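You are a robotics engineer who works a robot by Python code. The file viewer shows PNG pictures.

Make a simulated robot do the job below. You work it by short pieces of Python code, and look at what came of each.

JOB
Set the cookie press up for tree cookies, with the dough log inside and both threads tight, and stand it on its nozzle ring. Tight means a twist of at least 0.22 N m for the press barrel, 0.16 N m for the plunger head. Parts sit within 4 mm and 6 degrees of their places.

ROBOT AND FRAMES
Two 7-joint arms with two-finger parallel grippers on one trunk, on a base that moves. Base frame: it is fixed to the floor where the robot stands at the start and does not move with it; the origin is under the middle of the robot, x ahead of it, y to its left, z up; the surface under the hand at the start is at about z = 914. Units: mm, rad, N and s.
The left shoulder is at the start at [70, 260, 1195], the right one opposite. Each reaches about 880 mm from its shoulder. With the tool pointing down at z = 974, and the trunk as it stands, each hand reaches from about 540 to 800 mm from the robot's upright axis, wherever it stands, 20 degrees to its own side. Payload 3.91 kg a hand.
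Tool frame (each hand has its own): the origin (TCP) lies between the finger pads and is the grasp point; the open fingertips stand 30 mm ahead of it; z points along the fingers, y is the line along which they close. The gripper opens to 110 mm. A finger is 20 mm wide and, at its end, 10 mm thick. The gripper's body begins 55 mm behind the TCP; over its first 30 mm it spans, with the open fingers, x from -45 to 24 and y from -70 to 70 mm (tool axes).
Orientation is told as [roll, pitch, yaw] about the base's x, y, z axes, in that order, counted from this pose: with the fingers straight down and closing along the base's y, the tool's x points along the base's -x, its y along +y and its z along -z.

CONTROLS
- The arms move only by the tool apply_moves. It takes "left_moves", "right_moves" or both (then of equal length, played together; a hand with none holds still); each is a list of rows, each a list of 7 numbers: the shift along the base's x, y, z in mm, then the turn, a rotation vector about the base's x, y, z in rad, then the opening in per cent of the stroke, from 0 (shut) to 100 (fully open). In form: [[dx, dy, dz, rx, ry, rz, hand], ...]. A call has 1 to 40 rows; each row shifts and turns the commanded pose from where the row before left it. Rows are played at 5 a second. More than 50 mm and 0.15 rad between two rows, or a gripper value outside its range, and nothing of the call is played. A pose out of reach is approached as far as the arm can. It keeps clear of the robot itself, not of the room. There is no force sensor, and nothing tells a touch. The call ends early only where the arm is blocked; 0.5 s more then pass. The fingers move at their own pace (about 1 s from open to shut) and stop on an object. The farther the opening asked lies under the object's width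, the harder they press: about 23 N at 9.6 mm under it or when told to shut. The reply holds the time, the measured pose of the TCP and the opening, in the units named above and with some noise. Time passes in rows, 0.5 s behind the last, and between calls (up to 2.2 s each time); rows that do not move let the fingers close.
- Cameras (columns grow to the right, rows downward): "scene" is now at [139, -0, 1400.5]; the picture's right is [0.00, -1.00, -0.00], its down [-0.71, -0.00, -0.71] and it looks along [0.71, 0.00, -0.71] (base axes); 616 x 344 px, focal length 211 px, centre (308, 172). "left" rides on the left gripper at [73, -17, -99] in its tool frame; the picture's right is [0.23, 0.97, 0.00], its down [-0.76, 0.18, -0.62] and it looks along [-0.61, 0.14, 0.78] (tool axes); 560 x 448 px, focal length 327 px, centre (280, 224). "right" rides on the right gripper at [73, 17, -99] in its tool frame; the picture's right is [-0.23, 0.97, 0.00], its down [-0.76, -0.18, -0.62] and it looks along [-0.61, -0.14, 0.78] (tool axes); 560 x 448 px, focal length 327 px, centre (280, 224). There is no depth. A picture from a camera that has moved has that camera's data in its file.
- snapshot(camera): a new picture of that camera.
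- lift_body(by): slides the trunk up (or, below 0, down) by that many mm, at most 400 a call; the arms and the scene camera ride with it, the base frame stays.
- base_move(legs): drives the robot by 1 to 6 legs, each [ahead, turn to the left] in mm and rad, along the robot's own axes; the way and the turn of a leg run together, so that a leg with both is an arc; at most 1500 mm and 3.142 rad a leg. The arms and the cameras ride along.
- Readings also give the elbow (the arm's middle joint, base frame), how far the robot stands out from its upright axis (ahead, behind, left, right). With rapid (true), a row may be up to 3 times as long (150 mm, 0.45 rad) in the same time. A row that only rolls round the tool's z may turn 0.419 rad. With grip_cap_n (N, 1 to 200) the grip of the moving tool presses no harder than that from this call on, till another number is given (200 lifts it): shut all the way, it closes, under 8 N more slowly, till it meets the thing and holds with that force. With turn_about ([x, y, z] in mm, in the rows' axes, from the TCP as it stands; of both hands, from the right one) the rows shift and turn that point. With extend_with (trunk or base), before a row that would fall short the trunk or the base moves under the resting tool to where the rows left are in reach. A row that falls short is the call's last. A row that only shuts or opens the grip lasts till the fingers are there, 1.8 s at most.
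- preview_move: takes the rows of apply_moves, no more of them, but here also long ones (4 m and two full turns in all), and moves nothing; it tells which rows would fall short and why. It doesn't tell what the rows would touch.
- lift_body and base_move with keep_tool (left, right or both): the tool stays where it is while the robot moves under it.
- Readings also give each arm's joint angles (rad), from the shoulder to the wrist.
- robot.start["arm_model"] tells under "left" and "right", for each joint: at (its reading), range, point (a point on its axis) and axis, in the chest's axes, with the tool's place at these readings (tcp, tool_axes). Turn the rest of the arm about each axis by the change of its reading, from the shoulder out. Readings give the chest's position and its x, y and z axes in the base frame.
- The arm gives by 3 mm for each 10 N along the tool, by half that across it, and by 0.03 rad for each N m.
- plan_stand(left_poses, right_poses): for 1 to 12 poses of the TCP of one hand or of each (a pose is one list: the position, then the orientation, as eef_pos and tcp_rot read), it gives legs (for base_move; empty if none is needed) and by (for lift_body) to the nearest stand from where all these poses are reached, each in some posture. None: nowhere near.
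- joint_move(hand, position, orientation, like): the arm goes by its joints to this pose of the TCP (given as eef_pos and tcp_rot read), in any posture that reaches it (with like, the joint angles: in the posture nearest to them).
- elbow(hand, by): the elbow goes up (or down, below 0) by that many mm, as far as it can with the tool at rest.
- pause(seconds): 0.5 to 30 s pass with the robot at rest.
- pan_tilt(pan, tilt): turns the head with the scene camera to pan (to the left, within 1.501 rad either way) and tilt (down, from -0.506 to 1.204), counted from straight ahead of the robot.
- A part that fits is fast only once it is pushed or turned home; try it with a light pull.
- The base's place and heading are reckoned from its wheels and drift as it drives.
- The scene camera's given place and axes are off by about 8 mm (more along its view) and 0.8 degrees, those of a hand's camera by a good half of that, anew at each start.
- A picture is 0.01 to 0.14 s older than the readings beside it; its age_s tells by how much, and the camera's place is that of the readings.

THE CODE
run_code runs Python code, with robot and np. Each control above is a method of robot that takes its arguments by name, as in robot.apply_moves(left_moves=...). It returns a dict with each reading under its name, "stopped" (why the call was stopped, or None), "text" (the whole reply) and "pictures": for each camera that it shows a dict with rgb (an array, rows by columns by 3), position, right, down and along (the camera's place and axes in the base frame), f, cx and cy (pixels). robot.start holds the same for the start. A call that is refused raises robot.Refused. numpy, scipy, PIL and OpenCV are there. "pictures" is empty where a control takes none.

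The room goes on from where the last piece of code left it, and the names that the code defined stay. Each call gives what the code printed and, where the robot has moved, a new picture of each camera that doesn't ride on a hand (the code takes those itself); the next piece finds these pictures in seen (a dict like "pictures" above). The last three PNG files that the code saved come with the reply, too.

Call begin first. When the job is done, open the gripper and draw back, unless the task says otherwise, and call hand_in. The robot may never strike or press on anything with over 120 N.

Request:
begin()

```text
The code runs in /workdir/runs/start0.
clock: 0.0
left_eef_pos: [650.1, 112.0, 1108.3]
left_tcp_rot: [0.001, -0.001, 0.0]
left_opening: 110.1
left_joint angles: [2.033, -0.106, -2.238, 0.744, -1.459, 0.826, 2.307]
left_elbow: [412.2, 192.6, 1346.0]
right_eef_pos: [334.7, -194.7, 1190.0]
right_tcp_rot: [0.001, -0.001, -0.001]
right_opening: 110.1
right_joint angles: [2.47, 0.586, -1.644, 2.354, -1.292, 0.822, -2.85]
right_elbow: [280.2, -446.4, 1453.8]
trunk travel left (down, up): [-705.0, 235.0]
robot x, y, heading: [-1.4, 1.6, -0.0]
stands out: [703.0, 284.0, 323.0, 509.0]
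chest position: [-0.4, -0.9, 1193.2]
chest axes: [[1.0, 0.0, -0.0002], [0.0, 1.0, 0.0001], [0.0002, -0.0001, 1.0]]
head pan, tilt: [0.002, 0.785]
at 0 s; pictures: scene
```

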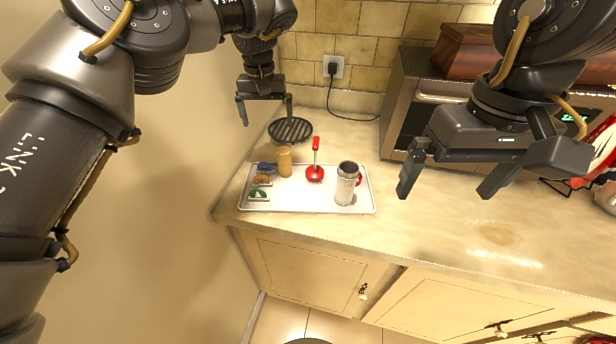

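```python
from PIL import Image
import numpy as np, json
print(robot.start.keys())
print(robot.start['arm_model'])
def save(p,name,scale=2,crop=None):
    im=Image.fromarray(p['rgb'])
    if crop: im=im.crop(crop)
    im=im.resize((int(im.width*scale),int(im.height*scale)),Image.LANCZOS)
    im.save(name)
r=robot.snapshot(camera='scene')
print(r.keys())
sc=r['pictures']['scene']
save(sc,'s.png',6,(220,110,400,230))
r=robot.snapshot(camera='left'); pl=r['pictures']['left']; save(pl,'l.png',2)
r=robot.snapshot(camera='right'); pr=r['pictures']['right']; save(pr,'r.png',2)
for p in (sc,pl,pr): print({k:v for k,v in p.items() if k!='rgb'})
```

```text
dict_keys(['stopped', 'text', 'clock', 'left_eef_pos', 'left_tcp_rot', 'left_opening', 'left_joint angles', 'left_elbow', 'right_eef_pos', 'right_tcp_rot', 'right_opening', 'right_joint angles', 'right_elbow', 'trunk travel left (down, up)', 'robot x, y, heading', 'stands out', 'chest position', 'chest axes', 'head pan, tilt', 'pictures', 'arm_model'])
{'left': {'at': [2.03261, -0.10716, -2.23786, 0.74368, -1.45997, 0.82554, 2.30733], 'range': [[-1.15192, 2.96706], [-0.40143, 2.56563], [-2.56563, 2.56563], [0.03491, 2.51327], [-1.46608, 1.46608], [-2.00713, 2.00713], [-3.00197, 3.00197]], 'point': [[69.8, 187.9, 0.1], [69.8, 260.3, 0.1], [170.8, 248.1, 50.4], [412.8, 195.6, 149.4], [610.4, 70.2, 155.0], [648.8, 112.4, 102.5], [648.8, 112.4, 47.5]], 'axis': [[0.0, -1.0, 0.0001], [-0.4457, 0.0001, 0.8952], [-0.89, 0.1069, -0.4432], [0.4094, 0.615, -0.6739], [-0.4549, -0.5026, -0.7351], [-0.7407, 0.6718, -0.001], [-0.0009, 0.0005, 1.0]], 'slides': [False, False, False, False, False, False, False], 'tcp': [648.9, 112.3, -87.5], 'tool_axes': [[-1.0, 0.0001, -0.0009], [0.0001, 1.0, -0.0005], [0.0009, -0.0005, -1.0]]}, 'right': {'at':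 [2.46947, 0.58608, -1.64393, 2.35358, -1.29067, 0.8224, -2.8503], 'range': [[-1.15192, 2.96706], [-0.40143, 2.56563], [-2.56563, 2.56563], [0.03491, 2.51327], [-1.46608, 1.46608], [-2.00713, 2.00713], [-3.00197, 3.00197]], 'point': [[69.8, -187.7, 0.1], [69.8, -260.0, 0.1], [128.7, -322.8, 74.1], [278.4, -443.6, 258.8], [279.6, -210.3, 238.4], [334.1, -193.9, 185.8], [334.3, -193.8, 130.8]], 'axis': [[0.0, -1.0, 0.0001], [0.7827, -0.0001, -0.6224], [0.5185, -0.5531, 0.6521], [-0.7554, 0.0609, 0.6524], [0.6501, 0.1939, 0.7346], [-0.2874, 0.9578, 0.0015], [0.0022, 0.0022, -1.0]], 'slides': [False, False, False, False, False, False, False], 'tcp': [334.6, -193.5, -4.2], 'tool_axes': [[-1.0, -0.0002, -0.0022], [-0.0002, 1.0, 0.0022], [0.0022, 0.0022, -1.0]]}}
dict_keys(['stopped', 'text', 'taken', 'pictures'])
{'position': array([ 139. ,   -0. , 1400.5]), 'right': array([ 1.7e-03, -1.0e+00, -1.0e-04]), 'down': array([-0.7074, -0.0011, -0.7068]), 'along': array([ 0.7068,  0.0013, -0.7074]), 'f': 210.9, 'cx': 308.0, 'cy': 172.0, 'age_s': 0.049}
{'position': array([ 576. ,   94.8, 1205.8]), 'right': array([-0.2257,  0.9742, -0.0011]), 'down': array([0.7604, 0.1769, 0.625 ]), 'along': array([ 0.609 ,  0.1402, -0.7807]), 'f': 327.4, 'cx': 280.0, 'cy': 224.0, 'age_s': 0.048}
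{'position': array([ 262.3, -176.6, 1289.5]), 'right': array([0.2273, 0.9738, 0.0025]), 'down': array([ 0.7608, -0.1792,  0.6238]), 'along': array([ 0.6079, -0.1399, -0.7815]), 'f': 327.4, 'cx': 280.0, 'cy': 224.0, 'age_s': 0.024}
at 0 s; pictures: s.png, l.png, r.png
```

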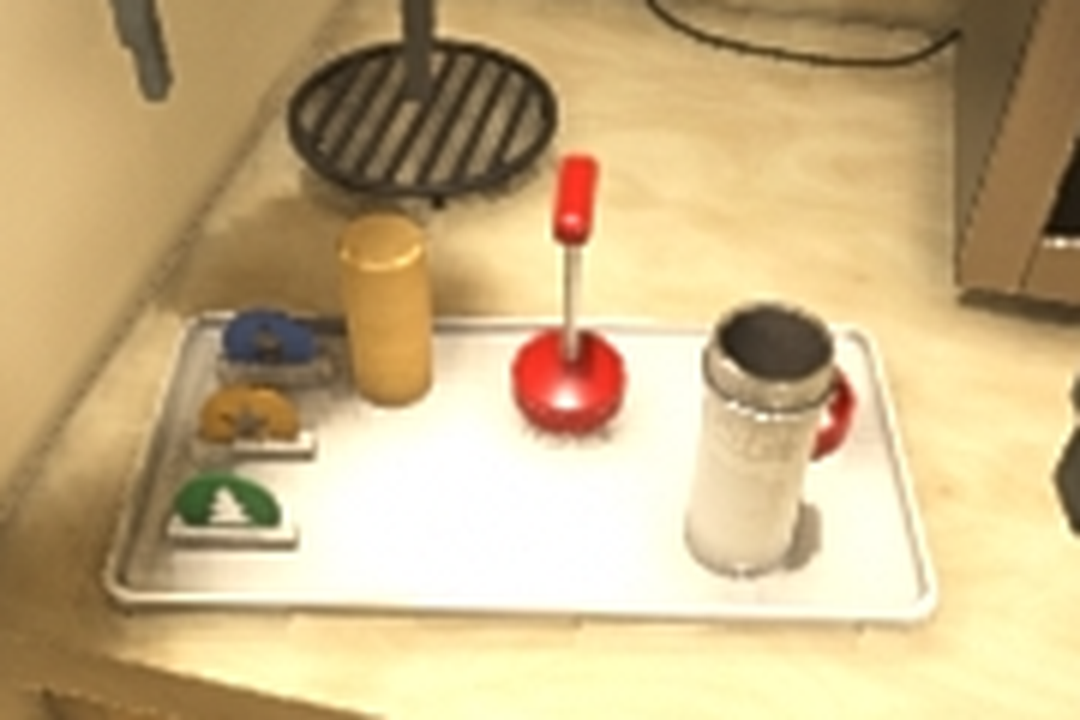

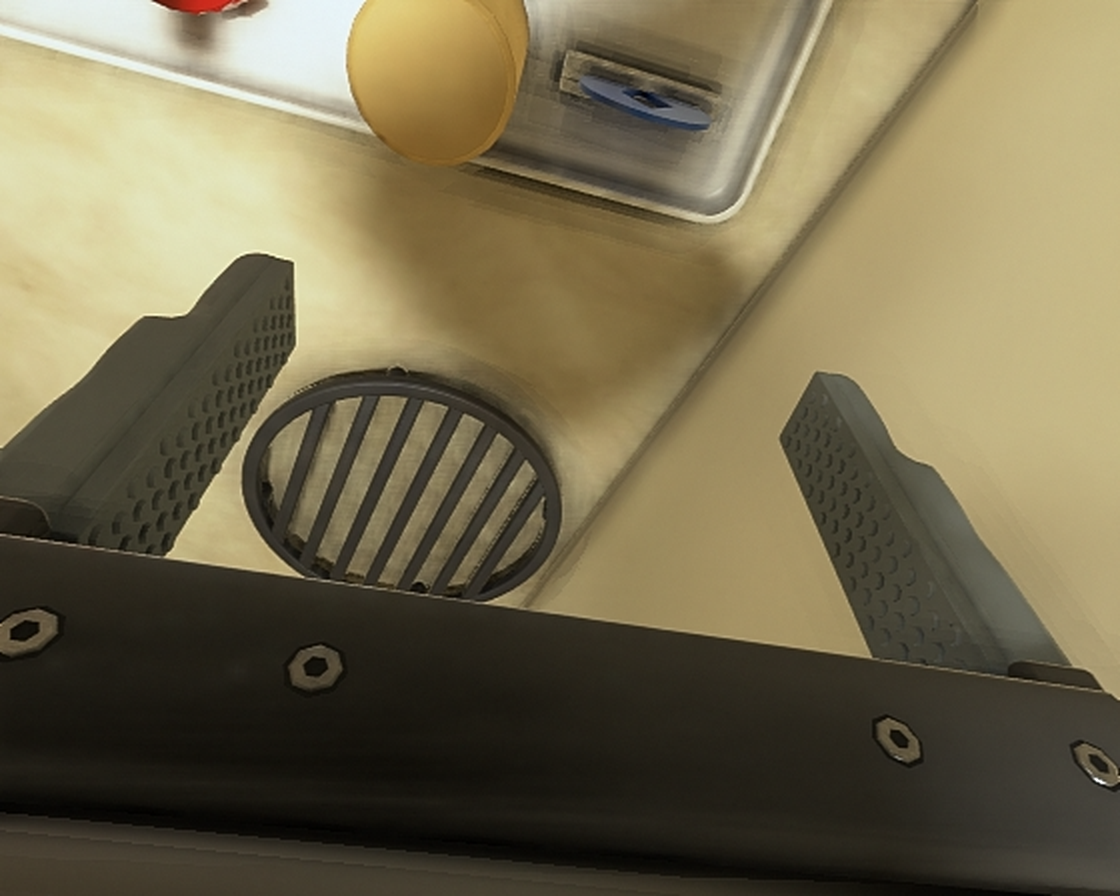

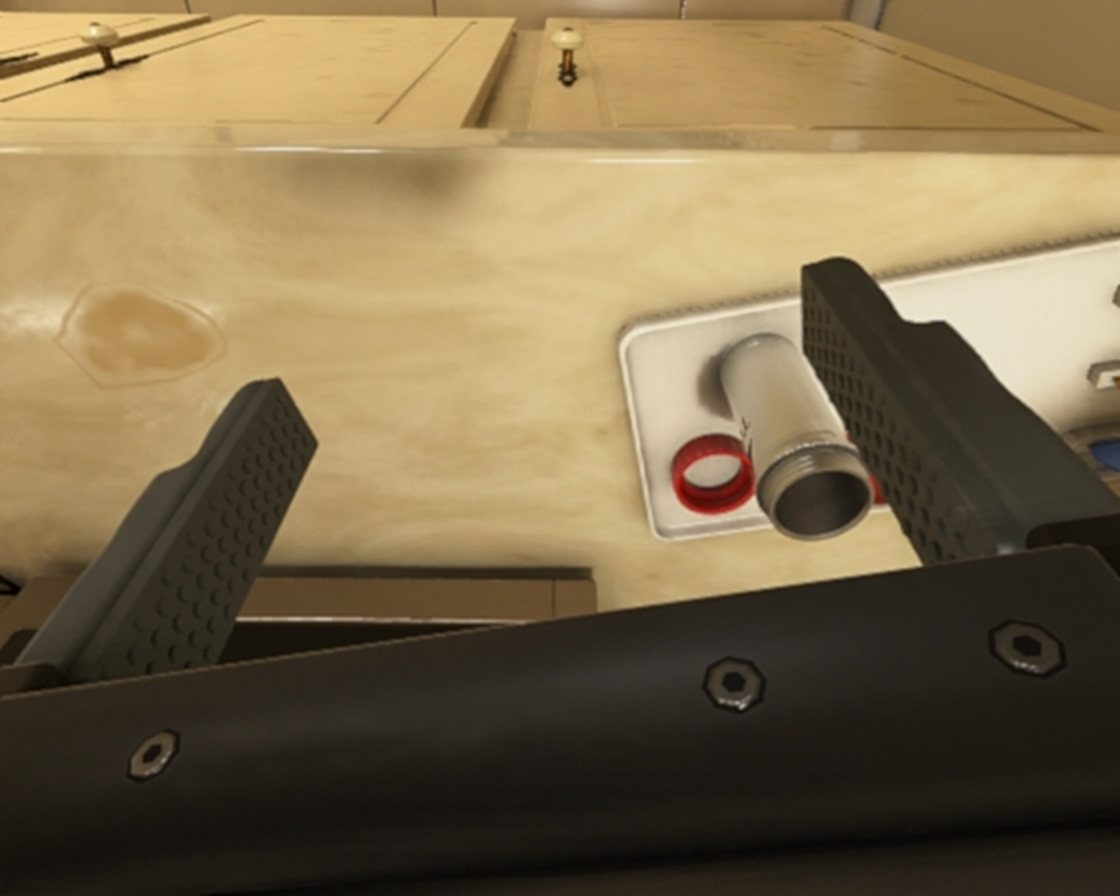

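```python
from scipy.spatial.transform import Rotation as Rot
import cv2
np.set_printoptions(precision=3,suppress=True,linewidth=160)
def ray(p,u,v):
    d=np.array(p['along'])+np.array(p['right'])*(u-p['cx'])/p['f']+np.array(p['down'])*(v-p['cy'])/p['f']
    return np.array(p['position'],float),d/np.linalg.norm(d)
def onz(p,u,v,z):
    o,d=ray(p,u,v); return o+d*(z-o[2])/d[2]
def proj(p,X):
    X=np.atleast_2d(np.array(X,float))-np.array(p['position'])
    zz=X@np.array(p['along'])
    return np.stack([p['cx']+p['f']*(X@np.array(p['right']))/zz,p['cy']+p['f']*(X@np.array(p['down']))/zz],1)
def tri(obs):
    A=np.zeros((3,3));b=np.zeros(3)
    rs=[ray(*o) for o in obs]
    for o,d in rs:
        M=np.eye(3)-np.outer(d,d);A+=M;b+=M@o
    X=np.linalg.solve(A,b)
    return X,[float(np.linalg.norm(np.cross(X-o,d))) for o,d in rs]
def S(x,y): return 220+x/6,110+y/6
for n,(x,y,z) in dict(trayFL=(110,600,925),trayFR=(935,615,925),trayBR=(870,328,925),trayBL=(190,315,925),green=(232,535,920),yellow=(255,447,920),blue=(270,375,920),log=(393,380,917),plunger=(568,395,917),barrel=(742,540,917)).items():
    print(n,onz(sc,*S(x,y),z))
print('ring',onz(pr,713/2,473/2,925), 'barrel base',onz(pr,765/2,372/2,917))
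print('barrel top',tri([(sc,*S(772,342)),(pr,820/2,497/2)]))
print('log top',tri([(sc,*S(384,243)),(pl,433/2,60/2)]))
for u,v in [(211,215),(250,150),(280,105),(400,262),(600,322),(380,158),(385,92)]: print(u,v,onz(sc,u,v,914))
for u,v in [(530,605),(970,10)]: print(onz(pl,u/2,v/2,914))
save(sc,'s.png',2.5)
```

```text
trayFL [468.703 188.801 925.   ]
trayFR [ 461.298 -180.773  925.   ]
trayBR [ 648.625 -187.27   925.   ]
trayBL [658.616 188.964 925.   ]
green [509.283 141.472 920.   ]
yellow [565.141 139.145 920.   ]
blue [616.6   139.046 920.   ]
log [615.904  73.34  917.   ]
plunger [604.876 -20.361 917.   ]
barrel [ 509.004 -101.353  917.   ]
ring [ 594.523 -137.702  925.   ] barrel base [520.245 -95.487 917.   ]
barrel top (array([ 513.343,  -98.866, 1044.43 ]), [0.7855898350156375, 0.7855898350156156])
log top (array([ 609.198,   69.577, 1016.875]), [0.012547886274377753, 0.012547886274372193])
211 215 [459.989 263.407 914.   ]
250 150 [737.966 212.236 914.   ]
280 105 [1077.353  135.431  914.   ]
400 262 [ 334.582 -209.917  914.   ]
600 322 [ 221.819 -556.359  914.   ]
380 158 [ 694.606 -250.441  914.   ]
385 92 [1219.525 -402.402  914.   ]
[946.841 158.629 914.   ]
[566.036 248.517 914.   ]
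at 0 s; pictures: s.png
```

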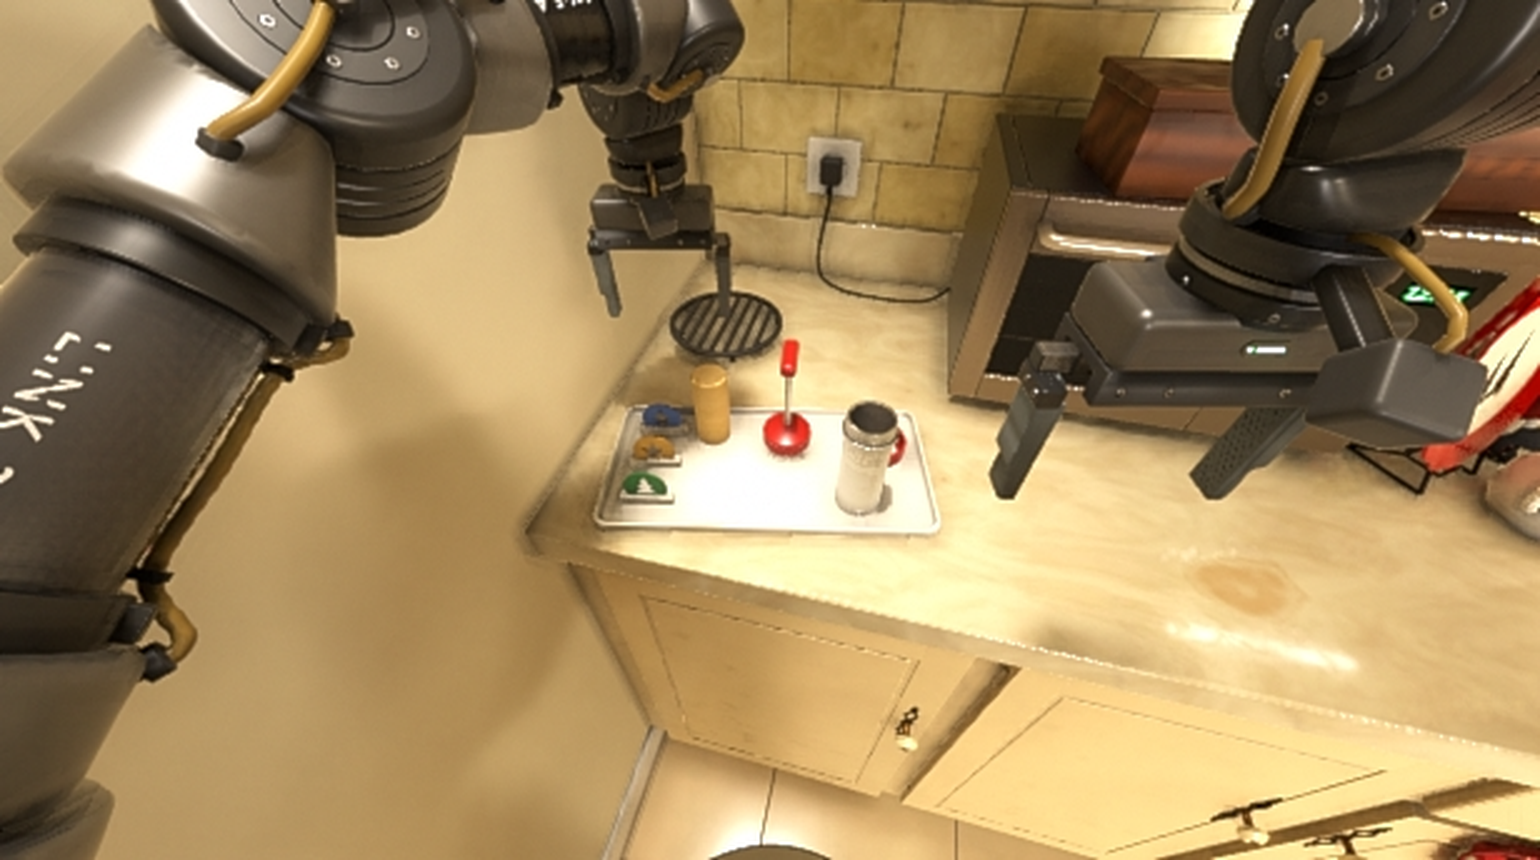

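```python
import time
R0=np.diag([-1.,1,-1])
def Rm(rpy): return Rot.from_euler('xyz',rpy).as_matrix()@R0
def rpy(R): return Rot.from_matrix(R@R0).as_euler('xyz')
ST=dict(robot.start)
GR={'left':100,'right':100}
def upd(r):
    for k,v in r.items():
        if k not in('pictures','text'): ST[k]=v
    if r.get('stopped'): print('STOPPED:',r['stopped'])
    return r
def pose(h): return np.array(ST[h+'_eef_pos'],float),Rm(ST[h+'_tcp_rot'])
def show():
    for h in('left','right'):
        print(h,ST[h+'_eef_pos'],ST[h+'_tcp_rot'],'open',ST[h+'_opening'],'q',ST[h+'_joint angles'],'elb',ST[h+'_elbow'])
    print('t',ST['clock'],'chest',ST['chest position'],'base',ST['robot x, y, heading'],'out',ST['stands out'])
def rows_to(p0,Ra,p1,Rb,g,step=30,rstep=0.12,nmin=1):
    d=np.array(p1,float)-p0; rv=Rot.from_matrix(Rb@Ra.T).as_rotvec()
    n=int(max(nmin,np.ceil(np.linalg.norm(d)/step),np.ceil(np.linalg.norm(rv)/rstep)))
    return [list(d/n)+list(rv/n)+[g] for _ in range(n)]
AM=robot.start['arm_model']
def fk(h,q,full=False):
    m=AM[h]; R=np.eye(3); t=np.zeros(3); pts=[];axs=[]
    for i in range(7):
        a=np.array(m['axis'][i]);a=a/np.linalg.norm(a);p=np.array(m['point'][i])
        pts.append(R@p+t);axs.append(R@a)
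        Ri=Rot.from_rotvec(a*(q[i]-m['at'][i])).as_matrix()
        t=R@(p-Ri@p)+t;R=R@Ri
    P=R@np.array(m['tcp'])+t;RR=R@np.array(m['tool_axes']).T
    if full: return P,RR,np.array(pts),np.array(axs)
    return P,RR
def chest(): return np.array(ST['chest position'],float),np.array(ST['chest axes'],float).T
for h in('left','right'):
    c,C=chest();P,RR,pts,axs=fk(h,ST[h+'_joint angles'],True);print(C@P+c,rpy(C@RR));print(pts+c)
p0,Ra=pose('right')
rows=rows_to(p0,Ra,[470,-140,1130],Rm([0,0,0]),100)
print(robot.preview_move(right_moves=rows)['text'])
```

```text
[ 648.706  111.793 1105.817] [-0.001 -0.001 -0.   ]
[[  69.4    187.    1193.3  ]
 [  69.4    259.4   1193.3  ]
 [ 170.393  247.331 1243.646]
 [ 412.41   195.136 1342.764]
 [ 610.12    69.912 1348.438]
 [ 648.549  112.082 1295.935]
 [ 648.571  112.025 1240.935]]
[ 334.278 -194.709 1188.957] [ 0.001 -0.003 -0.001]
[[  69.4   -188.6   1193.3  ]
 [  69.4   -260.9   1193.3  ]
 [ 128.264 -323.692 1267.335]
 [ 277.874 -444.474 1452.121]
 [ 279.018 -211.182 1431.624]
 [ 333.568 -194.887 1379.043]
 [ 333.829 -194.851 1324.043]]
every row is in reach
at 0 s; pictures: scene
```

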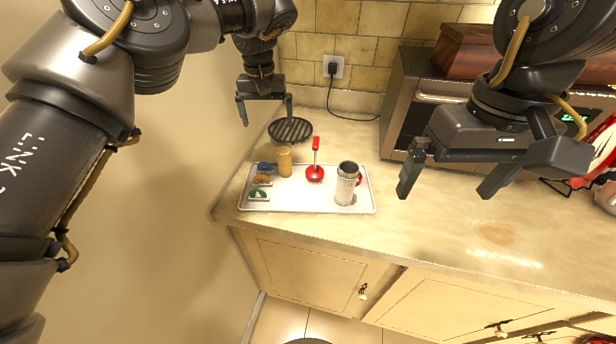

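```python
def go(h,p1,Rb=None,g=None,step=30,rstep=0.12,nmin=1,**kw):
    p0,Ra=pose(h)
    if Rb is None: Rb=Ra
    if p1 is None: p1=p0
    if g is not None: GR[h]=g
    rows=rows_to(p0,Ra,p1,Rb,GR[h],step,rstep,nmin)
    r=None
    for i in range(0,len(rows),40):
        r=upd(robot.apply_moves(**{h+'_moves':rows[i:i+40]},**kw))
        if r['stopped']: break
    return r
PIC={}
def snap(cam,name=None,scale=2,crop=None):
    p=robot.snapshot(camera=cam)['pictures'][cam]
    if name: PIC[name]=p; save(p,name+'.png',scale,crop)
    return p
r=go('right',[570,-130,1130],Rm([0,0,0]))
print(r['text'])
p=snap('right','a1')
```

```text
clock: 1.8
left_eef_pos: [647.9, 111.9, 1107.4]
left_tcp_rot: [0.001, -0.003, 0.0]
left_opening: 110.1
left_joint angles: [2.032, -0.108, -2.241, 0.74, -1.459, 0.829, 2.306]
left_elbow: [412.5, 195.6, 1342.2]
right_eef_pos: [457.2, -158.6, 1158.3]
right_tcp_rot: [0.003, -0.001, -0.001]
right_opening: 110.1
right_joint angles: [2.7, 0.15, -2.546, 1.986, -0.517, 0.782, -3.018]
right_elbow: [255.4, -300.2, 1525.9]
right hand out of reach, approached as far as the arm can: row 5 (row 5: joint 3, 7 at its end (1 is at the shoulder); short by 9.0 mm and 0.0 rad)
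right joints allow a turn about the tool's z of: [6.109, 0.0]
trunk travel left (down, up): [-705.0, 235.0]
robot x, y, heading: [-1.4, 1.6, -0.0]
stands out: [702.0, 284.0, 323.0, 371.0]
chest position: [-1.4, 0.4, 1194.2]
chest axes: [[1.0, -0.0002, 0.0007], [0.0002, 1.0, 0.0004], [-0.0007, -0.0004, 1.0]]
head pan, tilt: [0.002, 0.785]
at 2 s; pictures: scene, a1.png
```

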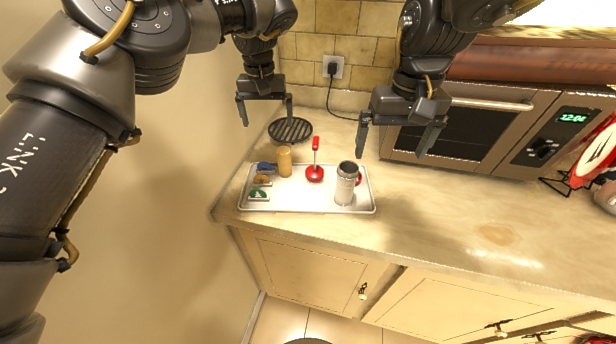

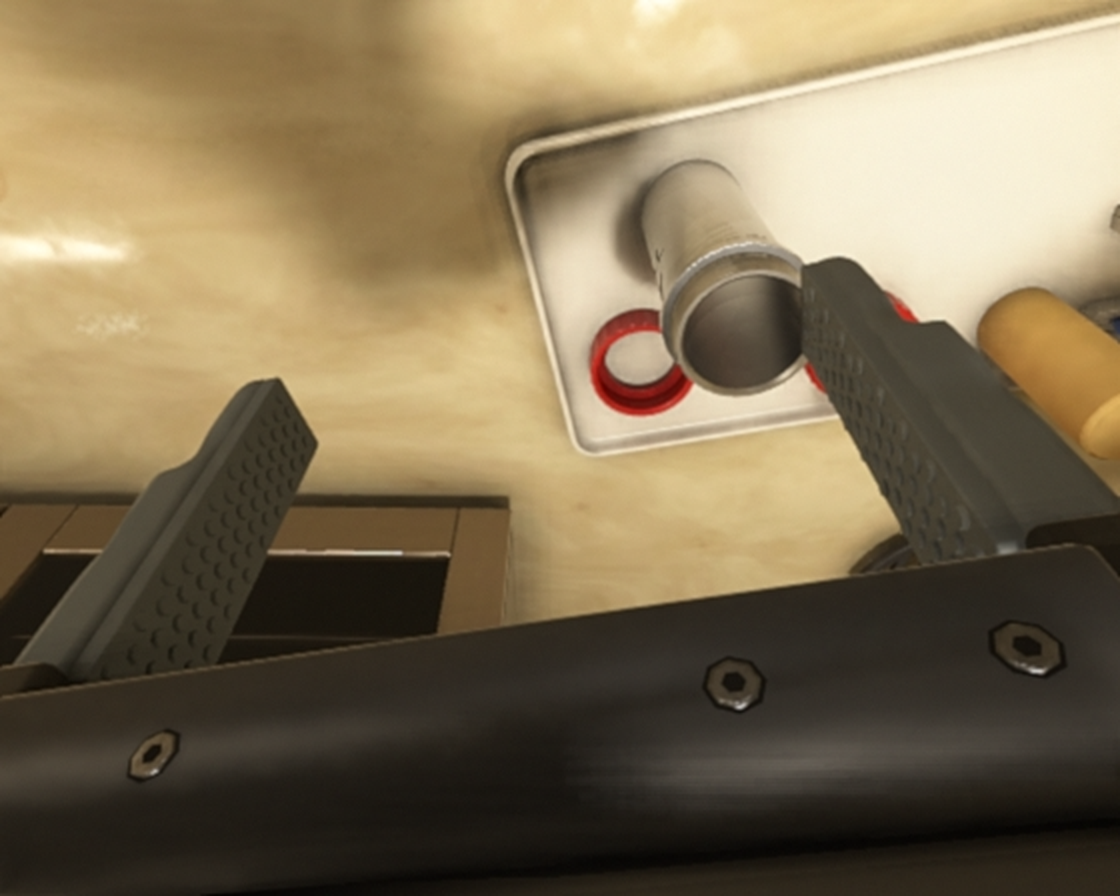

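```python
from scipy.optimize import least_squares
def lim(h): return np.array(AM[h]['range'])
def ik(h,P,R,q0,c=None,C=None,wq=0.02,wm=1.0,margin=0.25):
    if c is None: c,C=chest()
    Pl=C.T@(np.array(P,float)-c);Rl=C.T@R;L=lim(h);q0=np.clip(q0,L[:,0]+1e-3,L[:,1]-1e-3)
    def f(q):
        p,r=fk(h,q)
        m=np.maximum(0,margin-np.minimum(q-L[:,0],L[:,1]-q))
        return np.concatenate([(p-Pl),300*Rot.from_matrix(r@Rl.T).as_rotvec(),wq*(q-q0),wm*m])
    s=least_squares(f,q0,bounds=(L[:,0],L[:,1]),max_nfev=60)
    e=f(s.x);return s.x,np.linalg.norm(e[:6]),np.minimum(s.x-L[:,0],L[:,1]-s.x).min()
def iks(h,P,R,n=12,c=None,C=None,seed=0,pr=True):
    rng=np.random.default_rng(seed);L=lim(h);out=[]
    if c is None: c,C=chest()
    for i in range(n):
        q0=L[:,0]+(L[:,1]-L[:,0])*rng.uniform(.1,.9,7) if i else np.array(ST[h+'_joint angles'])
        q,e,m=ik(h,P,R,q0,c,C)
        if e<1:
            pts=(C@fk(h,q,True)[2].T).T+c
            out.append((q,m,pts[3]))
    out.sort(key=lambda o:-o[1])
    if pr:
        for q,m,el in out: print(np.round(q,2),round(m,2),el.round())
    return out
t=time.time()
for yaw in (0.5,1.57,3.14):
    print(yaw);iks('right',[594,-138,1050],Rm([0,0,yaw]),8)
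print(time.time()-t)
save(PIC['a1'],'a1c.png',6,(270,60,460,230))
save(pr,'prc.png',6,(300,140,460,290))
```

```text
0.5
[ 2.13  0.13 -2.26  1.42 -1.05  0.63  2.33] 0.3 [ 400. -287. 1377.]
1.57
3.14
[ 2.13  0.13 -2.26  1.42 -1.05  0.63 -0.31] 0.31 [ 400. -287. 1377.]
[ 2.06  0.17 -2.11  1.38 -1.22  0.56 -0.39] 0.25 [ 409. -297. 1358.]
[ 2.06  0.17 -2.11  1.38 -1.22  0.56 -0.39] 0.25 [ 409. -297. 1358.]
5.607372045516968
at 2 s; pictures: a1c.png, prc.png
```

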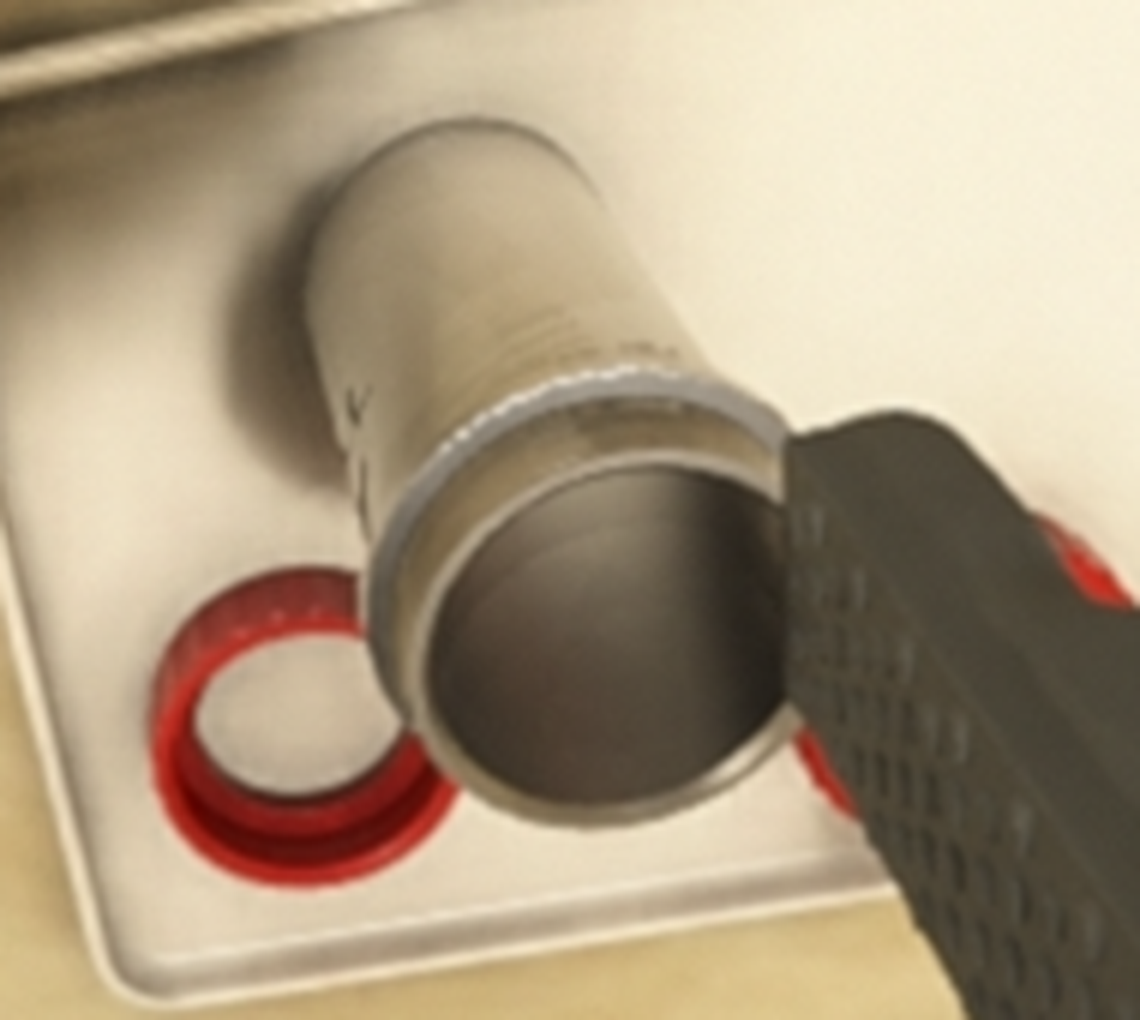

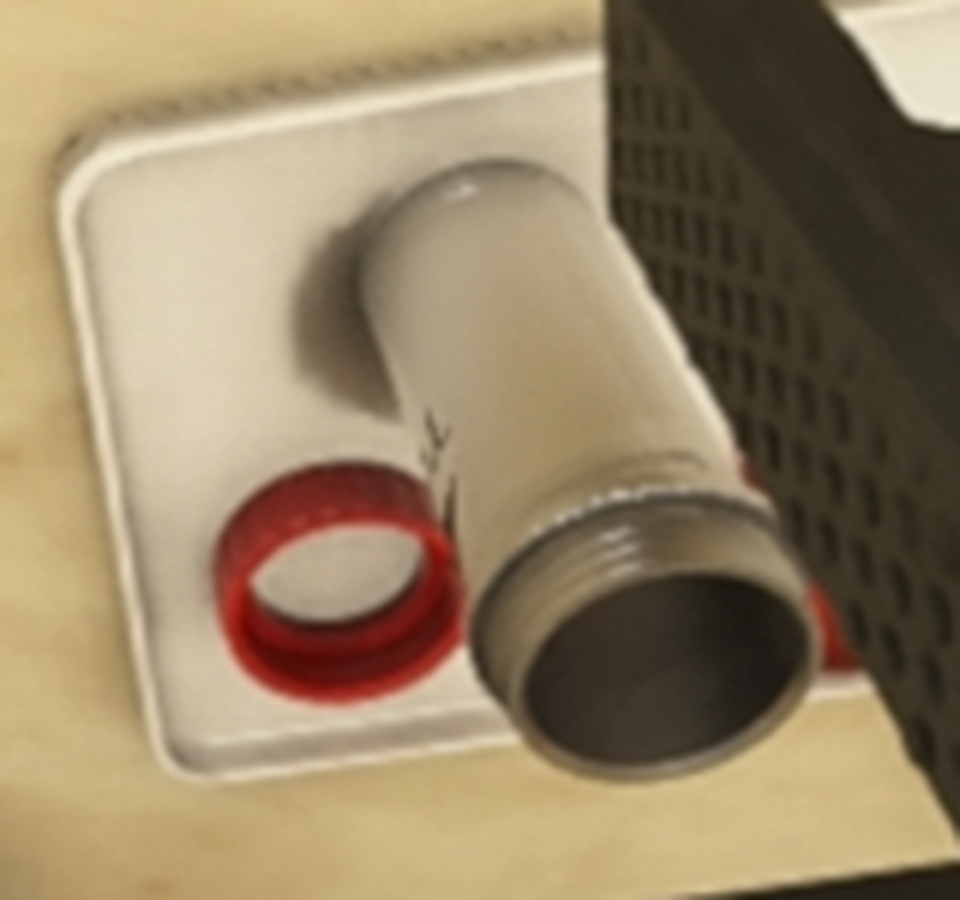

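```python
_M={}
for h in('left','right'):
    m=AM[h];A=np.array(m['axis'],float);A/=np.linalg.norm(A,axis=1)[:,None]
    K=np.array([[[0,-a[2],a[1]],[a[2],0,-a[0]],[-a[1],a[0],0]] for a in A])
    u,s,vt=np.linalg.svd(np.array(m['tool_axes']).T)
    _M[h]=(A,np.array(m['point'],float),K,K@K,np.array(m['at']),np.array(m['tcp'],float),u@vt,np.array(m['range']))
I3=np.eye(3)
def fk(h,q,full=False):
    A,Pt,K,K2,at,tcp,TA,L=_M[h];d=np.array(q)-at
    Rs=I3+np.sin(d)[:,None,None]*K+(1-np.cos(d))[:,None,None]*K2
    R=I3;t=np.zeros(3);pts=np.empty((7,3));axs=np.empty((7,3))
    for i in range(7):
        pts[i]=R@Pt[i]+t;axs[i]=R@A[i]
        R=R@Rs[i];t=pts[i]-R@Pt[i]
    if full: return R@tcp+t,R@TA,pts,axs
    return R@tcp+t,R@TA
def logR(R):
    v=np.array([R[2,1]-R[1,2],R[0,2]-R[2,0],R[1,0]-R[0,1]])/2;s=np.linalg.norm(v);c=(np.trace(R)-1)/2
    if s<1e-6: return v if c>0 else np.array([np.pi,0,0])
    return v/s*np.arctan2(s,c)
def ik(h,P,R,q0,c=None,C=None,it=80,ns=0.3):
    if c is None: c,C=chest()
    if C is None: C=I3
    Pl=C.T@(np.array(P,float)-c);Rl=C.T@R;L=_M[h][7];q=np.clip(np.array(q0,float),L[:,0]+1e-3,L[:,1]-1e-3)
    for k in range(it):
        p,r,pts,axs=fk(h,q,True)
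        e=np.concatenate([(Pl-p)/300,logR(Rl@r.T)])
        J=np.vstack([np.cross(axs,p-pts).T/300,axs.T])
        dl=q-L[:,0];du=L[:,1]-q
        g=(np.exp(-dl/0.2)-np.exp(-du/0.2))
        grad=J.T@e
        W=np.where(((dl<0.02)&(grad<0))|((du<0.02)&(grad>0)),0.05,1.)
        Jp=(W[:,None]*J.T)@np.linalg.inv((J*W)@J.T+1e-4*np.eye(6))
        dq=Jp@e
        if k<it-8: dq=dq+ns*(np.eye(7)-Jp@J)@g
        n=np.abs(dq).max()
        if n>0.4: dq*=0.4/n
        q=np.clip(q+dq,L[:,0],L[:,1])
        if n<1e-4: break
    p,r=fk(h,q);e=np.linalg.norm(np.concatenate([(Pl-p),300*logR(Rl@r.T)]))
    return q,e,np.minimum(q-L[:,0],L[:,1]-q).min()
def iks(h,P,R,n=12,c=None,C=None,seed=0,pr=True):
    rng=np.random.default_rng(seed);L=lim(h);out=[]
    if c is None: c,C=chest()
    if C is None: C=I3
    for i in range(n):
        q0=L[:,0]+(L[:,1]-L[:,0])*rng.uniform(.1,.9,7) if i else np.array(ST[h+'_joint angles'])
        q,e,m=ik(h,P,R,q0,c,C)
        if e<1 and not any(np.abs(q-o[0]).max()<0.15 for o in out):
            pts=(C@fk(h,q,True)[2].T).T+c
            out.append((q,m,pts[3]))
    out.sort(key=lambda o:-o[1])
    if pr:
        for q,m,el in out: print('  ',np.round(q,2),round(m,2),el.round())
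    return out
t=time.time()
for dz in (0,100,200):
  for P in ([594,-138,960],[594,-138,1100],[510,-100,1040],[510,140,960]):
    print(dz,P);iks('right',P,Rm([0,0,2.5]),12,c=np.array([0,0,1194+dz]))
print(time.time()-t)
```

```text
0 [594, -138, 960]
   [ 1.92  0.17 -2.17  1.42 -1.09  0.42  0.32] 0.38 [ 430. -300. 1307.]
0 [594, -138, 1100]
   [ 2.2   0.12 -2.24  1.37 -1.13  0.73  0.27] 0.32 [ 387. -282. 1402.]
0 [510, -100, 1040]
   [ 2.16  0.18 -2.11  1.78 -1.03  0.48  0.65] 0.43 [ 393. -300. 1390.]
0 [510, 140, 960]
100 [594, -138, 960]
   [ 1.7   0.17 -2.13  1.32 -1.07  0.25  0.25] 0.39 [ 446. -298. 1325.]
100 [594, -138, 1100]
   [ 2.01  0.17 -2.19  1.43 -1.09  0.5   0.32] 0.37 [ 420. -297. 1437.]
100 [510, -100, 1040]
   [ 1.93  0.17 -2.11  1.77 -1.04  0.26  0.63] 0.43 [ 429. -299. 1411.]
100 [510, 140, 960]
200 [594, -138, 960]
   [ 1.46  0.14 -2.07  1.11 -1.06  0.12  0.1 ] 0.41 [ 444. -284. 1336.]
   [ 0.57 -0.12 -0.23  1.27  0.09 -1.85 -2.33] 0.15 [ 297. -209. 1094.]
200 [594, -138, 1100]
   [ 1.79  0.17 -2.15  1.38 -1.08  0.31  0.29] 0.39 [ 442. -300. 1459.]
200 [510, -100, 1040]
   [ 1.68  0.17 -2.11  1.65 -1.05  0.07  0.55] 0.42 [ 447. -296. 1421.]
200 [510, 140, 960]
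6.009434700012207
at 2 s; pictures: none, as the robot has not moved
```

```python
ims=[]
for i,(pan,tilt) in enumerate([(0,0.0),(-0.8,0.2),(-1.4,0.5),(-1.3,1.15),(0,1.2),(1.3,0.9)]):
    upd(robot.pan_tilt(pan=pan,tilt=tilt));p=snap('scene');PIC['look%d'%i]=p;ims.append(p['rgb'])
im=np.vstack([np.hstack(ims[0:2]),np.hstack(ims[2:4]),np.hstack(ims[4:6])])
Image.fromarray(im).resize((1848,1548),Image.LANCZOS).save('look.png')
upd(robot.pan_tilt(pan=0,tilt=0.785));
```

```text
at 13 s; pictures: scene, look.png
```

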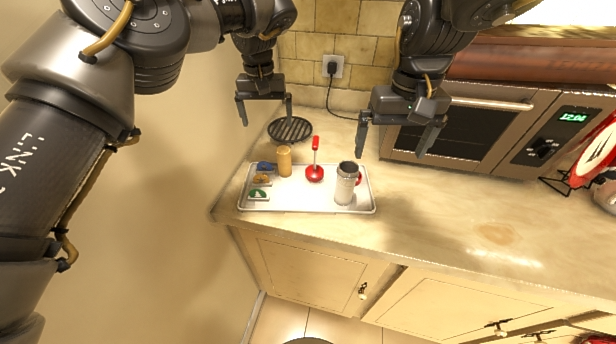

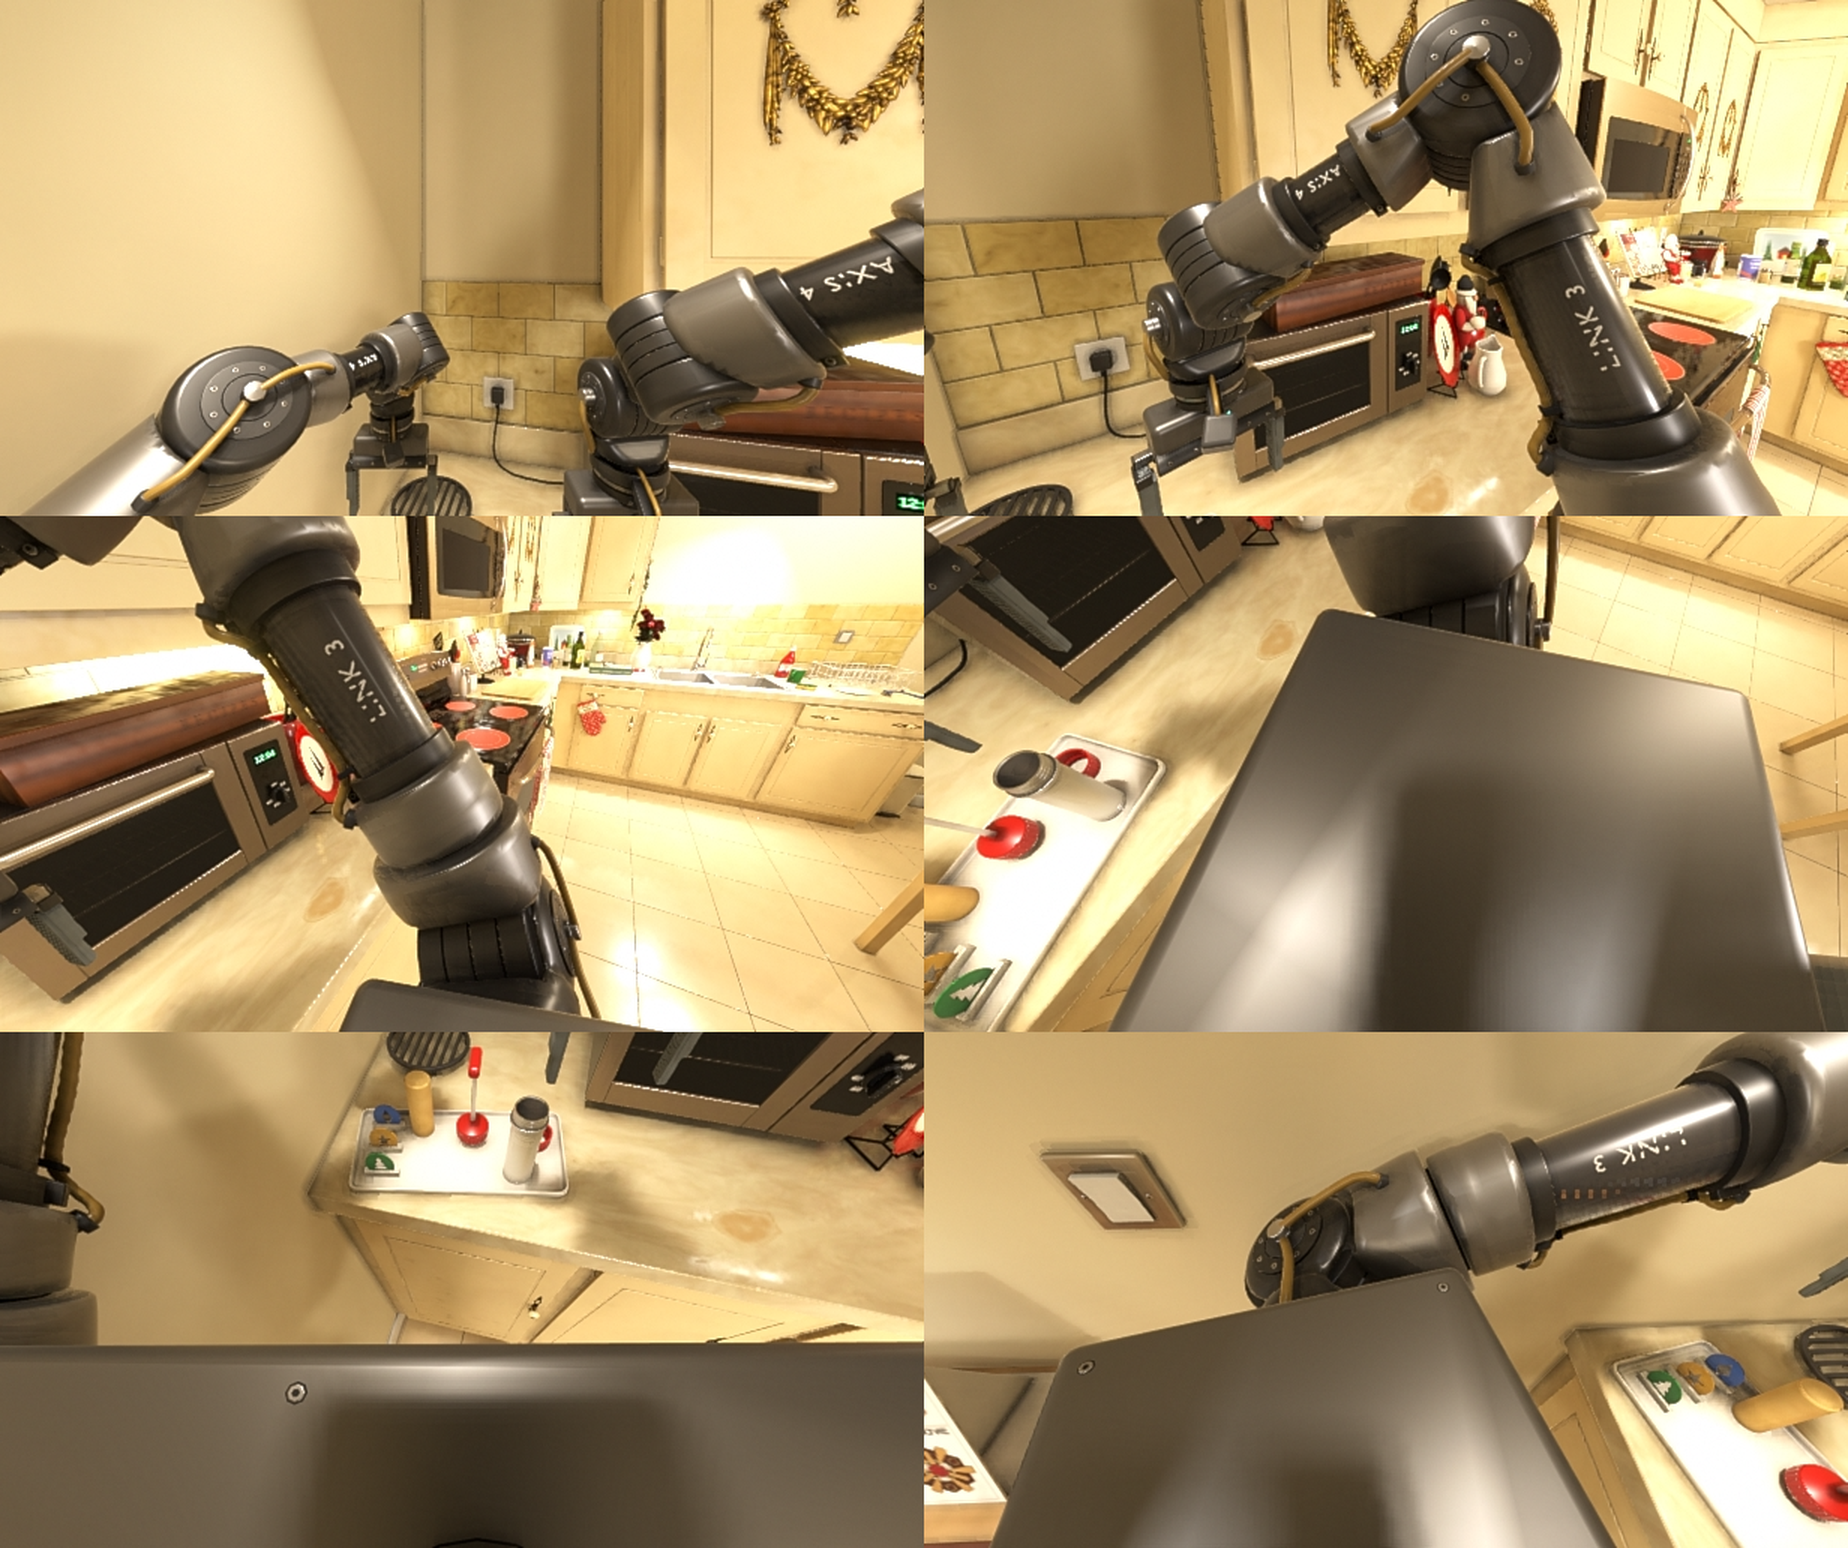

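```python
def Rz(a): return Rot.from_euler('z',a).as_matrix()
def Rtool(az,el,flip=False):
    # tool z heading az, el below the horizontal; camera (tool +x) on the upper side unless flip
    z=np.array([np.cos(az)*np.cos(el),np.sin(az)*np.cos(el),-np.sin(el)])
    y=np.array([-np.sin(az),np.cos(az),0.])
    x=np.cross(y,z)
    if x[2]<0 or (abs(x[2])<1e-6 and x@np.array([np.cos(az),np.sin(az),0])<0): x=-x;y=-y
    if flip: x=-x;y=-y
    return np.stack([x,y,z],1)
def walld(p): p=np.atleast_2d(p); return (380-0.233*p[:,0]-p[:,1])/1.027
d=np.radians
keys=[('left','disc20',[482,140,957],Rtool(0,d(20))),('left','disc35',[485,140,962],Rtool(0,d(35))),
('left','discplace',[594,-138,970],Rtool(d(-20),d(70))),('left','discplaceF',[594,-138,970],Rtool(d(-20),d(70),True)),
('left','barrel',[513,-99,1040],Rtool(0,d(90))),('left','screw',[594,-138,1050],Rtool(0,d(90))),('left','log',[610,70,1010],Rtool(0,d(90))),('left','high',[594,-138,1200],Rtool(0,d(90))),
('right','ring',[580,-152,940],Rtool(d(45),d(30))),('right','barrelhold',[594,-138,980],Rtool(d(45),d(5)))]
for bx,by,hd,dz in [(-56,-223,0,0),(-56,-223,0,100),(-75,-300,0.0,100),(-75,-300,0.2,100)]:
    print('BASE',bx,by,hd,dz)
    for h,n,P,R in keys:
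        c=np.array([bx,by,1194+dz]);o=iks(h,P,R,8,c=c,C=Rz(hd),pr=False)
        print('  ',n,[(np.round(q,1).tolist(),round(m,2),int(walld(el)[0]),int(el[2])) for q,m,el in o[:2]])
```

```text
BASE -56 -223 0 0
   disc20 [([0.1, 0.5, 0.2, 2.3, -0.6, -1.0, -2.2], np.float64(0.25), 137, 867), ([0.1, 0.9, -0.2, 2.3, -0.1, -1.0, -2.1], np.float64(0.24), 43, 946)]
   disc35 [([0.3, 0.0, 0.1, 2.3, 0.9, -1.7, 2.1], np.float64(0.25), 278, 848), ([1.0, 1.2, -1.0, 2.3, -0.9, -0.9, -1.0], np.float64(0.25), -31, 1106)]
   discplace [([1.9, 0.2, -2.0, 1.4, -1.0, 0.1, -0.6], np.float64(0.47), 206, 1286), ([0.8, -0.2, -0.3, 1.5, 0.2, -2.0, 3.0], np.float64(0.02), 340, 957)]
   discplaceF [([1.8, 0.2, -2.0, 1.4, -1.0, 0.0, 2.5], np.float64(0.43), 203, 1278)]
   barrel [([2.1, 0.2, -2.2, 1.5, -1.1, 0.5, -0.2], np.float64(0.39), 220, 1373)]
   screw [([2.0, -0.1, -2.3, 0.9, -1.2, 0.8, -0.5], np.float64(0.23), 315, 1333)]
   log [([1.9, 0.3, -2.3, 1.0, -1.2, 0.6, -0.9], np.float64(0.25), 171, 1308), ([1.9, -0.2, 2.3, 1.0, 1.2, 0.7, 0.7], np.float64(0.23), 289, 1313)]
   high []
   ring [([1.4, 0.3, -1.7, 1.6, -0.3, -0.6, -1.5], np.float64(0.67), 821, 1119), ([1.0, 0.2, -1.1, 1.6, -0.6, -0.7, -1.9], np.float64(0.63), 821, 1010)]
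   barrelhold [([1.2, 0.3, -1.7, 1.6, 0.3, -0.5, -1.9], np.float64(0.68), 831, 1050), ([0.9, 0.2, -1.1, 1.6, 0.0, -0.4, -2.3], np.float64(0.63), 826, 959)]
BASE -56 -223 0 100
   disc20 [([-0.0, 0.8, -0.5, 2.1, 0.3, -0.7, -2.4], np.float64(0.45), 70, 1020), ([-0.1, 0.5, -0.1, 2.1, -0.0, -0.7, -2.6], np.float64(0.43), 143, 966)]
   disc35 [([0.1, 0.6, 0.0, 2.1, -0.7, -1.0, -2.1], np.float64(0.42), 119, 978), ([0.2, 0.9, -0.5, 2.1, -0.4, -1.0, -1.8], np.float64(0.41), 26, 1067)]
   discplace [([1.6, 0.2, -1.9, 1.3, -1.0, -0.1, -0.8], np.float64(0.48), 202, 1296), ([0.7, -0.1, -0.5, 1.4, 0.8, -1.8, 2.5], np.float64(0.23), 337, 1031)]
   discplaceF [([1.6, 0.2, -1.9, 1.3, -1.0, -0.1, 2.4], np.float64(0.46), 201, 1293)]
   barrel [([1.9, 0.2, -2.1, 1.5, -1.1, 0.3, -0.2], np.float64(0.4), 208, 1397)]
   screw [([1.8, -0.1, -2.2, 0.9, -1.1, 0.6, -0.5], np.float64(0.32), 298, 1367)]
   log [([1.7, 0.3, -2.2, 1.0, -1.2, 0.5, -0.9], np.float64(0.31), 160, 1338), ([1.8, -0.2, 2.2, 1.0, 1.1, 0.5, 0.7], np.float64(0.21), 292, 1343)]
   high [([2.1, -0.2, -2.4, 0.9, -1.2, 1.0, -0.6], np.float64(0.14), 332, 1459)]
   ring [([1.2, 0.2, -1.7, 1.4, -0.1, -0.5, -1.7], np.float64(0.63), 815, 1139), ([0.8, 0.2, -1.1, 1.4, -0.3, -0.6, -2.2], np.float64(0.59), 816, 1046)]
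   barrelhold [([1.0, 0.2, -1.7, 1.3, 0.4, -0.3, -2.1], np.float64(0.61), 814, 1084), ([0.8, 0.2, -1.3, 1.3, 0.2, -0.2, -2.3], np.float64(0.6), 817, 1037)]
BASE -75 -300 0.0 100
   disc20 [([-0.0, 0.9, -0.3, 1.9, 0.1, -0.5, -2.2], np.float64(0.59), 114, 1060), ([-0.1, 0.5, 0.2, 1.9, -0.3, -0.6, -2.5], np.float64(0.54), 214, 971)]
   disc35 [([0.1, 0.7, 0.1, 1.9, -0.8, -0.8, -2.0], np.float64(0.58), 158, 1009), ([0.2, 1.0, -0.4, 1.9, -0.4, -0.7, -1.8], np.float64(0.57), 82, 1102)]
   discplace [([1.6, 0.3, -1.9, 1.3, -1.0, -0.1, -0.9], np.float64(0.5), 229, 1292), ([0.7, -0.1, -0.3, 1.4, 0.7, -1.8, 2.4], np.float64(0.23), 389, 1029)]
   discplaceF [([1.6, 0.3, -1.9, 1.3, -1.0, -0.1, 2.2], np.float64(0.5), 229, 1293)]
   barrel [([1.9, 0.3, -2.2, 1.5, -1.1, 0.3, -0.4], np.float64(0.37), 237, 1392)]
   screw [([1.8, 0.0, -2.3, 0.9, -1.2, 0.6, -0.7], np.float64(0.31), 330, 1365), ([1.8, -0.4, 2.3, 0.9, 1.2, 0.6, 1.0], np.float64(0.04), 440, 1363)]
   log [([1.7, 0.1, 2.3, 0.7, 1.2, 0.6, 0.8], np.float64(0.25), 282, 1318), ([1.7, 0.3, -2.3, 0.6, -1.2, 0.6, -1.1], np.float64(0.24), 240, 1314)]
   high [([2.1, -0.1, -2.5, 0.8, -1.2, 1.0, -0.7], np.float64(0.09), 370, 1454)]
   ring [([1.1, 0.0, -1.7, 1.2, -0.2, -0.5, -1.7], np.float64(0.41), 813, 1134), ([0.9, 0.0, -1.3, 1.2, -0.2, -0.5, -2.1], np.float64(0.4), 817, 1080)]
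   barrelhold [([1.0, -0.0, -1.7, 1.1, 0.4, -0.2, -2.0], np.float64(0.39), 809, 1085), ([0.9, -0.0, -1.4, 1.1, 0.3, -0.2, -2.2], np.float64(0.38), 812, 1060)]
BASE -75 -300 0.2 100
   disc20 [([0.3, 0.8, -0.6, 1.8, -0.0, -0.5, -2.3], np.float64(0.73), 139, 1031), ([0.2, 0.6, -0.3, 1.8, -0.2, -0.6, -2.4], np.float64(0.59), 182, 992)]
   disc35 [([0.5, 0.7, -0.5, 1.8, -0.6, -0.8, -2.0], np.float64(0.73), 132, 1042), ([0.5, 0.8, -0.6, 1.8, -0.5, -0.7, -1.9], np.float64(0.73), 109, 1070)]
   discplace [([1.5, 0.0, -1.8, 0.9, -1.0, -0.0, -1.2], np.float64(0.41), 279, 1272), ([0.8, -0.3, -0.2, 1.1, 0.5, -1.6, 2.5], np.float64(0.08), 412, 1069)]
   discplaceF [([1.6, 0.0, -1.9, 1.0, -1.0, 0.0, 2.0], np.float64(0.41), 280, 1279)]
   barrel [([1.8, -0.0, -2.2, 1.2, -1.1, 0.5, -0.6], np.float64(0.37), 283, 1378)]
   screw []
   log []
   high []
   ring [([1.2, 0.3, -1.7, 1.4, -0.1, -0.6, -1.6], np.float64(0.69), 817, 1144), ([0.8, 0.2, -1.1, 1.4, -0.2, -0.7, -2.2], np.float64(0.64), 828, 1042)]
   barrelhold [([1.0, 0.3, -1.7, 1.3, 0.5, -0.4, -2.0], np.float64(0.66), 817, 1086), ([0.8, 0.2, -1.3, 1.3, 0.3, -0.3, -2.3], np.float64(0.64), 827, 1036)]
at 13 s; pictures: none, as the robot has not moved
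```

```python
r=upd(robot.lift_body(by=100));show()
r=upd(robot.base_move(legs=[[0,-0.24]]));show()
p0,Ra=pose('left');print(p0,rpy(Ra))
hd=ST['robot x, y, heading'][2]
tgt=Rz(hd)@np.array([530,170,p0[2]])
print(tgt,robot.preview_move(left_moves=rows_to(p0,Ra,tgt,Ra,100))['text'])
q,e,m=ik('left',tgt,Ra,ST['left_joint angles']);c,C=chest();el=C@fk('left',q,True)[2][3]+c;print(q,e,m,el,walld(el))
```

```text
left [650.8, 111.8, 1205.7] [0.001, -0.001, 0.0] open 110.1 q [2.03, -0.108, -2.238, 0.74, -1.461, 0.824, 2.306] elb [412.1, 197.6, 1443.0]
right [458.9, -156.6, 1257.4] [0.001, -0.001, -0.001] open 110.1 q [2.704, 0.141, -2.56, 1.988, -0.497, 0.78, -3.012] elb [251.6, -295.5, 1625.1]
t 15.1 chest [1.5, 0.5, 1295.4] base [-1.4, 1.6, -0.0] out [705.0, 284.0, 323.0, 367.0]
left [657.6, -47.4, 1207.5] [0.001, 0.003, -0.244] open 110.1 q [2.03, -0.11, -2.239, 0.738, -1.463, 0.827, 2.302] elb [446.1, 88.3, 1442.9]
right [406.3, -262.5, 1258.2] [0.005, -0.001, -0.243] open 110.1 q [2.705, 0.147, -2.56, 1.988, -0.497, 0.78, -3.012] elb [171.9, -346.3, 1626.6]
t 17.0 chest [1.1, 0.7, 1295.4] base [0.5, -3.1, -0.244] out [704.0, 284.0, 323.0, 368.0]
[ 657.6  -47.4 1207.5] [ 0.001  0.003 -0.244]
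[ 555.371   36.924 1207.5  ] every row is in reach
[ 2.241  0.316 -2.08   1.706 -1.216  0.592  2.9  ] 0.008611993234394927 0.10215961935455375 [ 442.701  254.291 1511.974] [21.966]
at 17 s; pictures: scene
```

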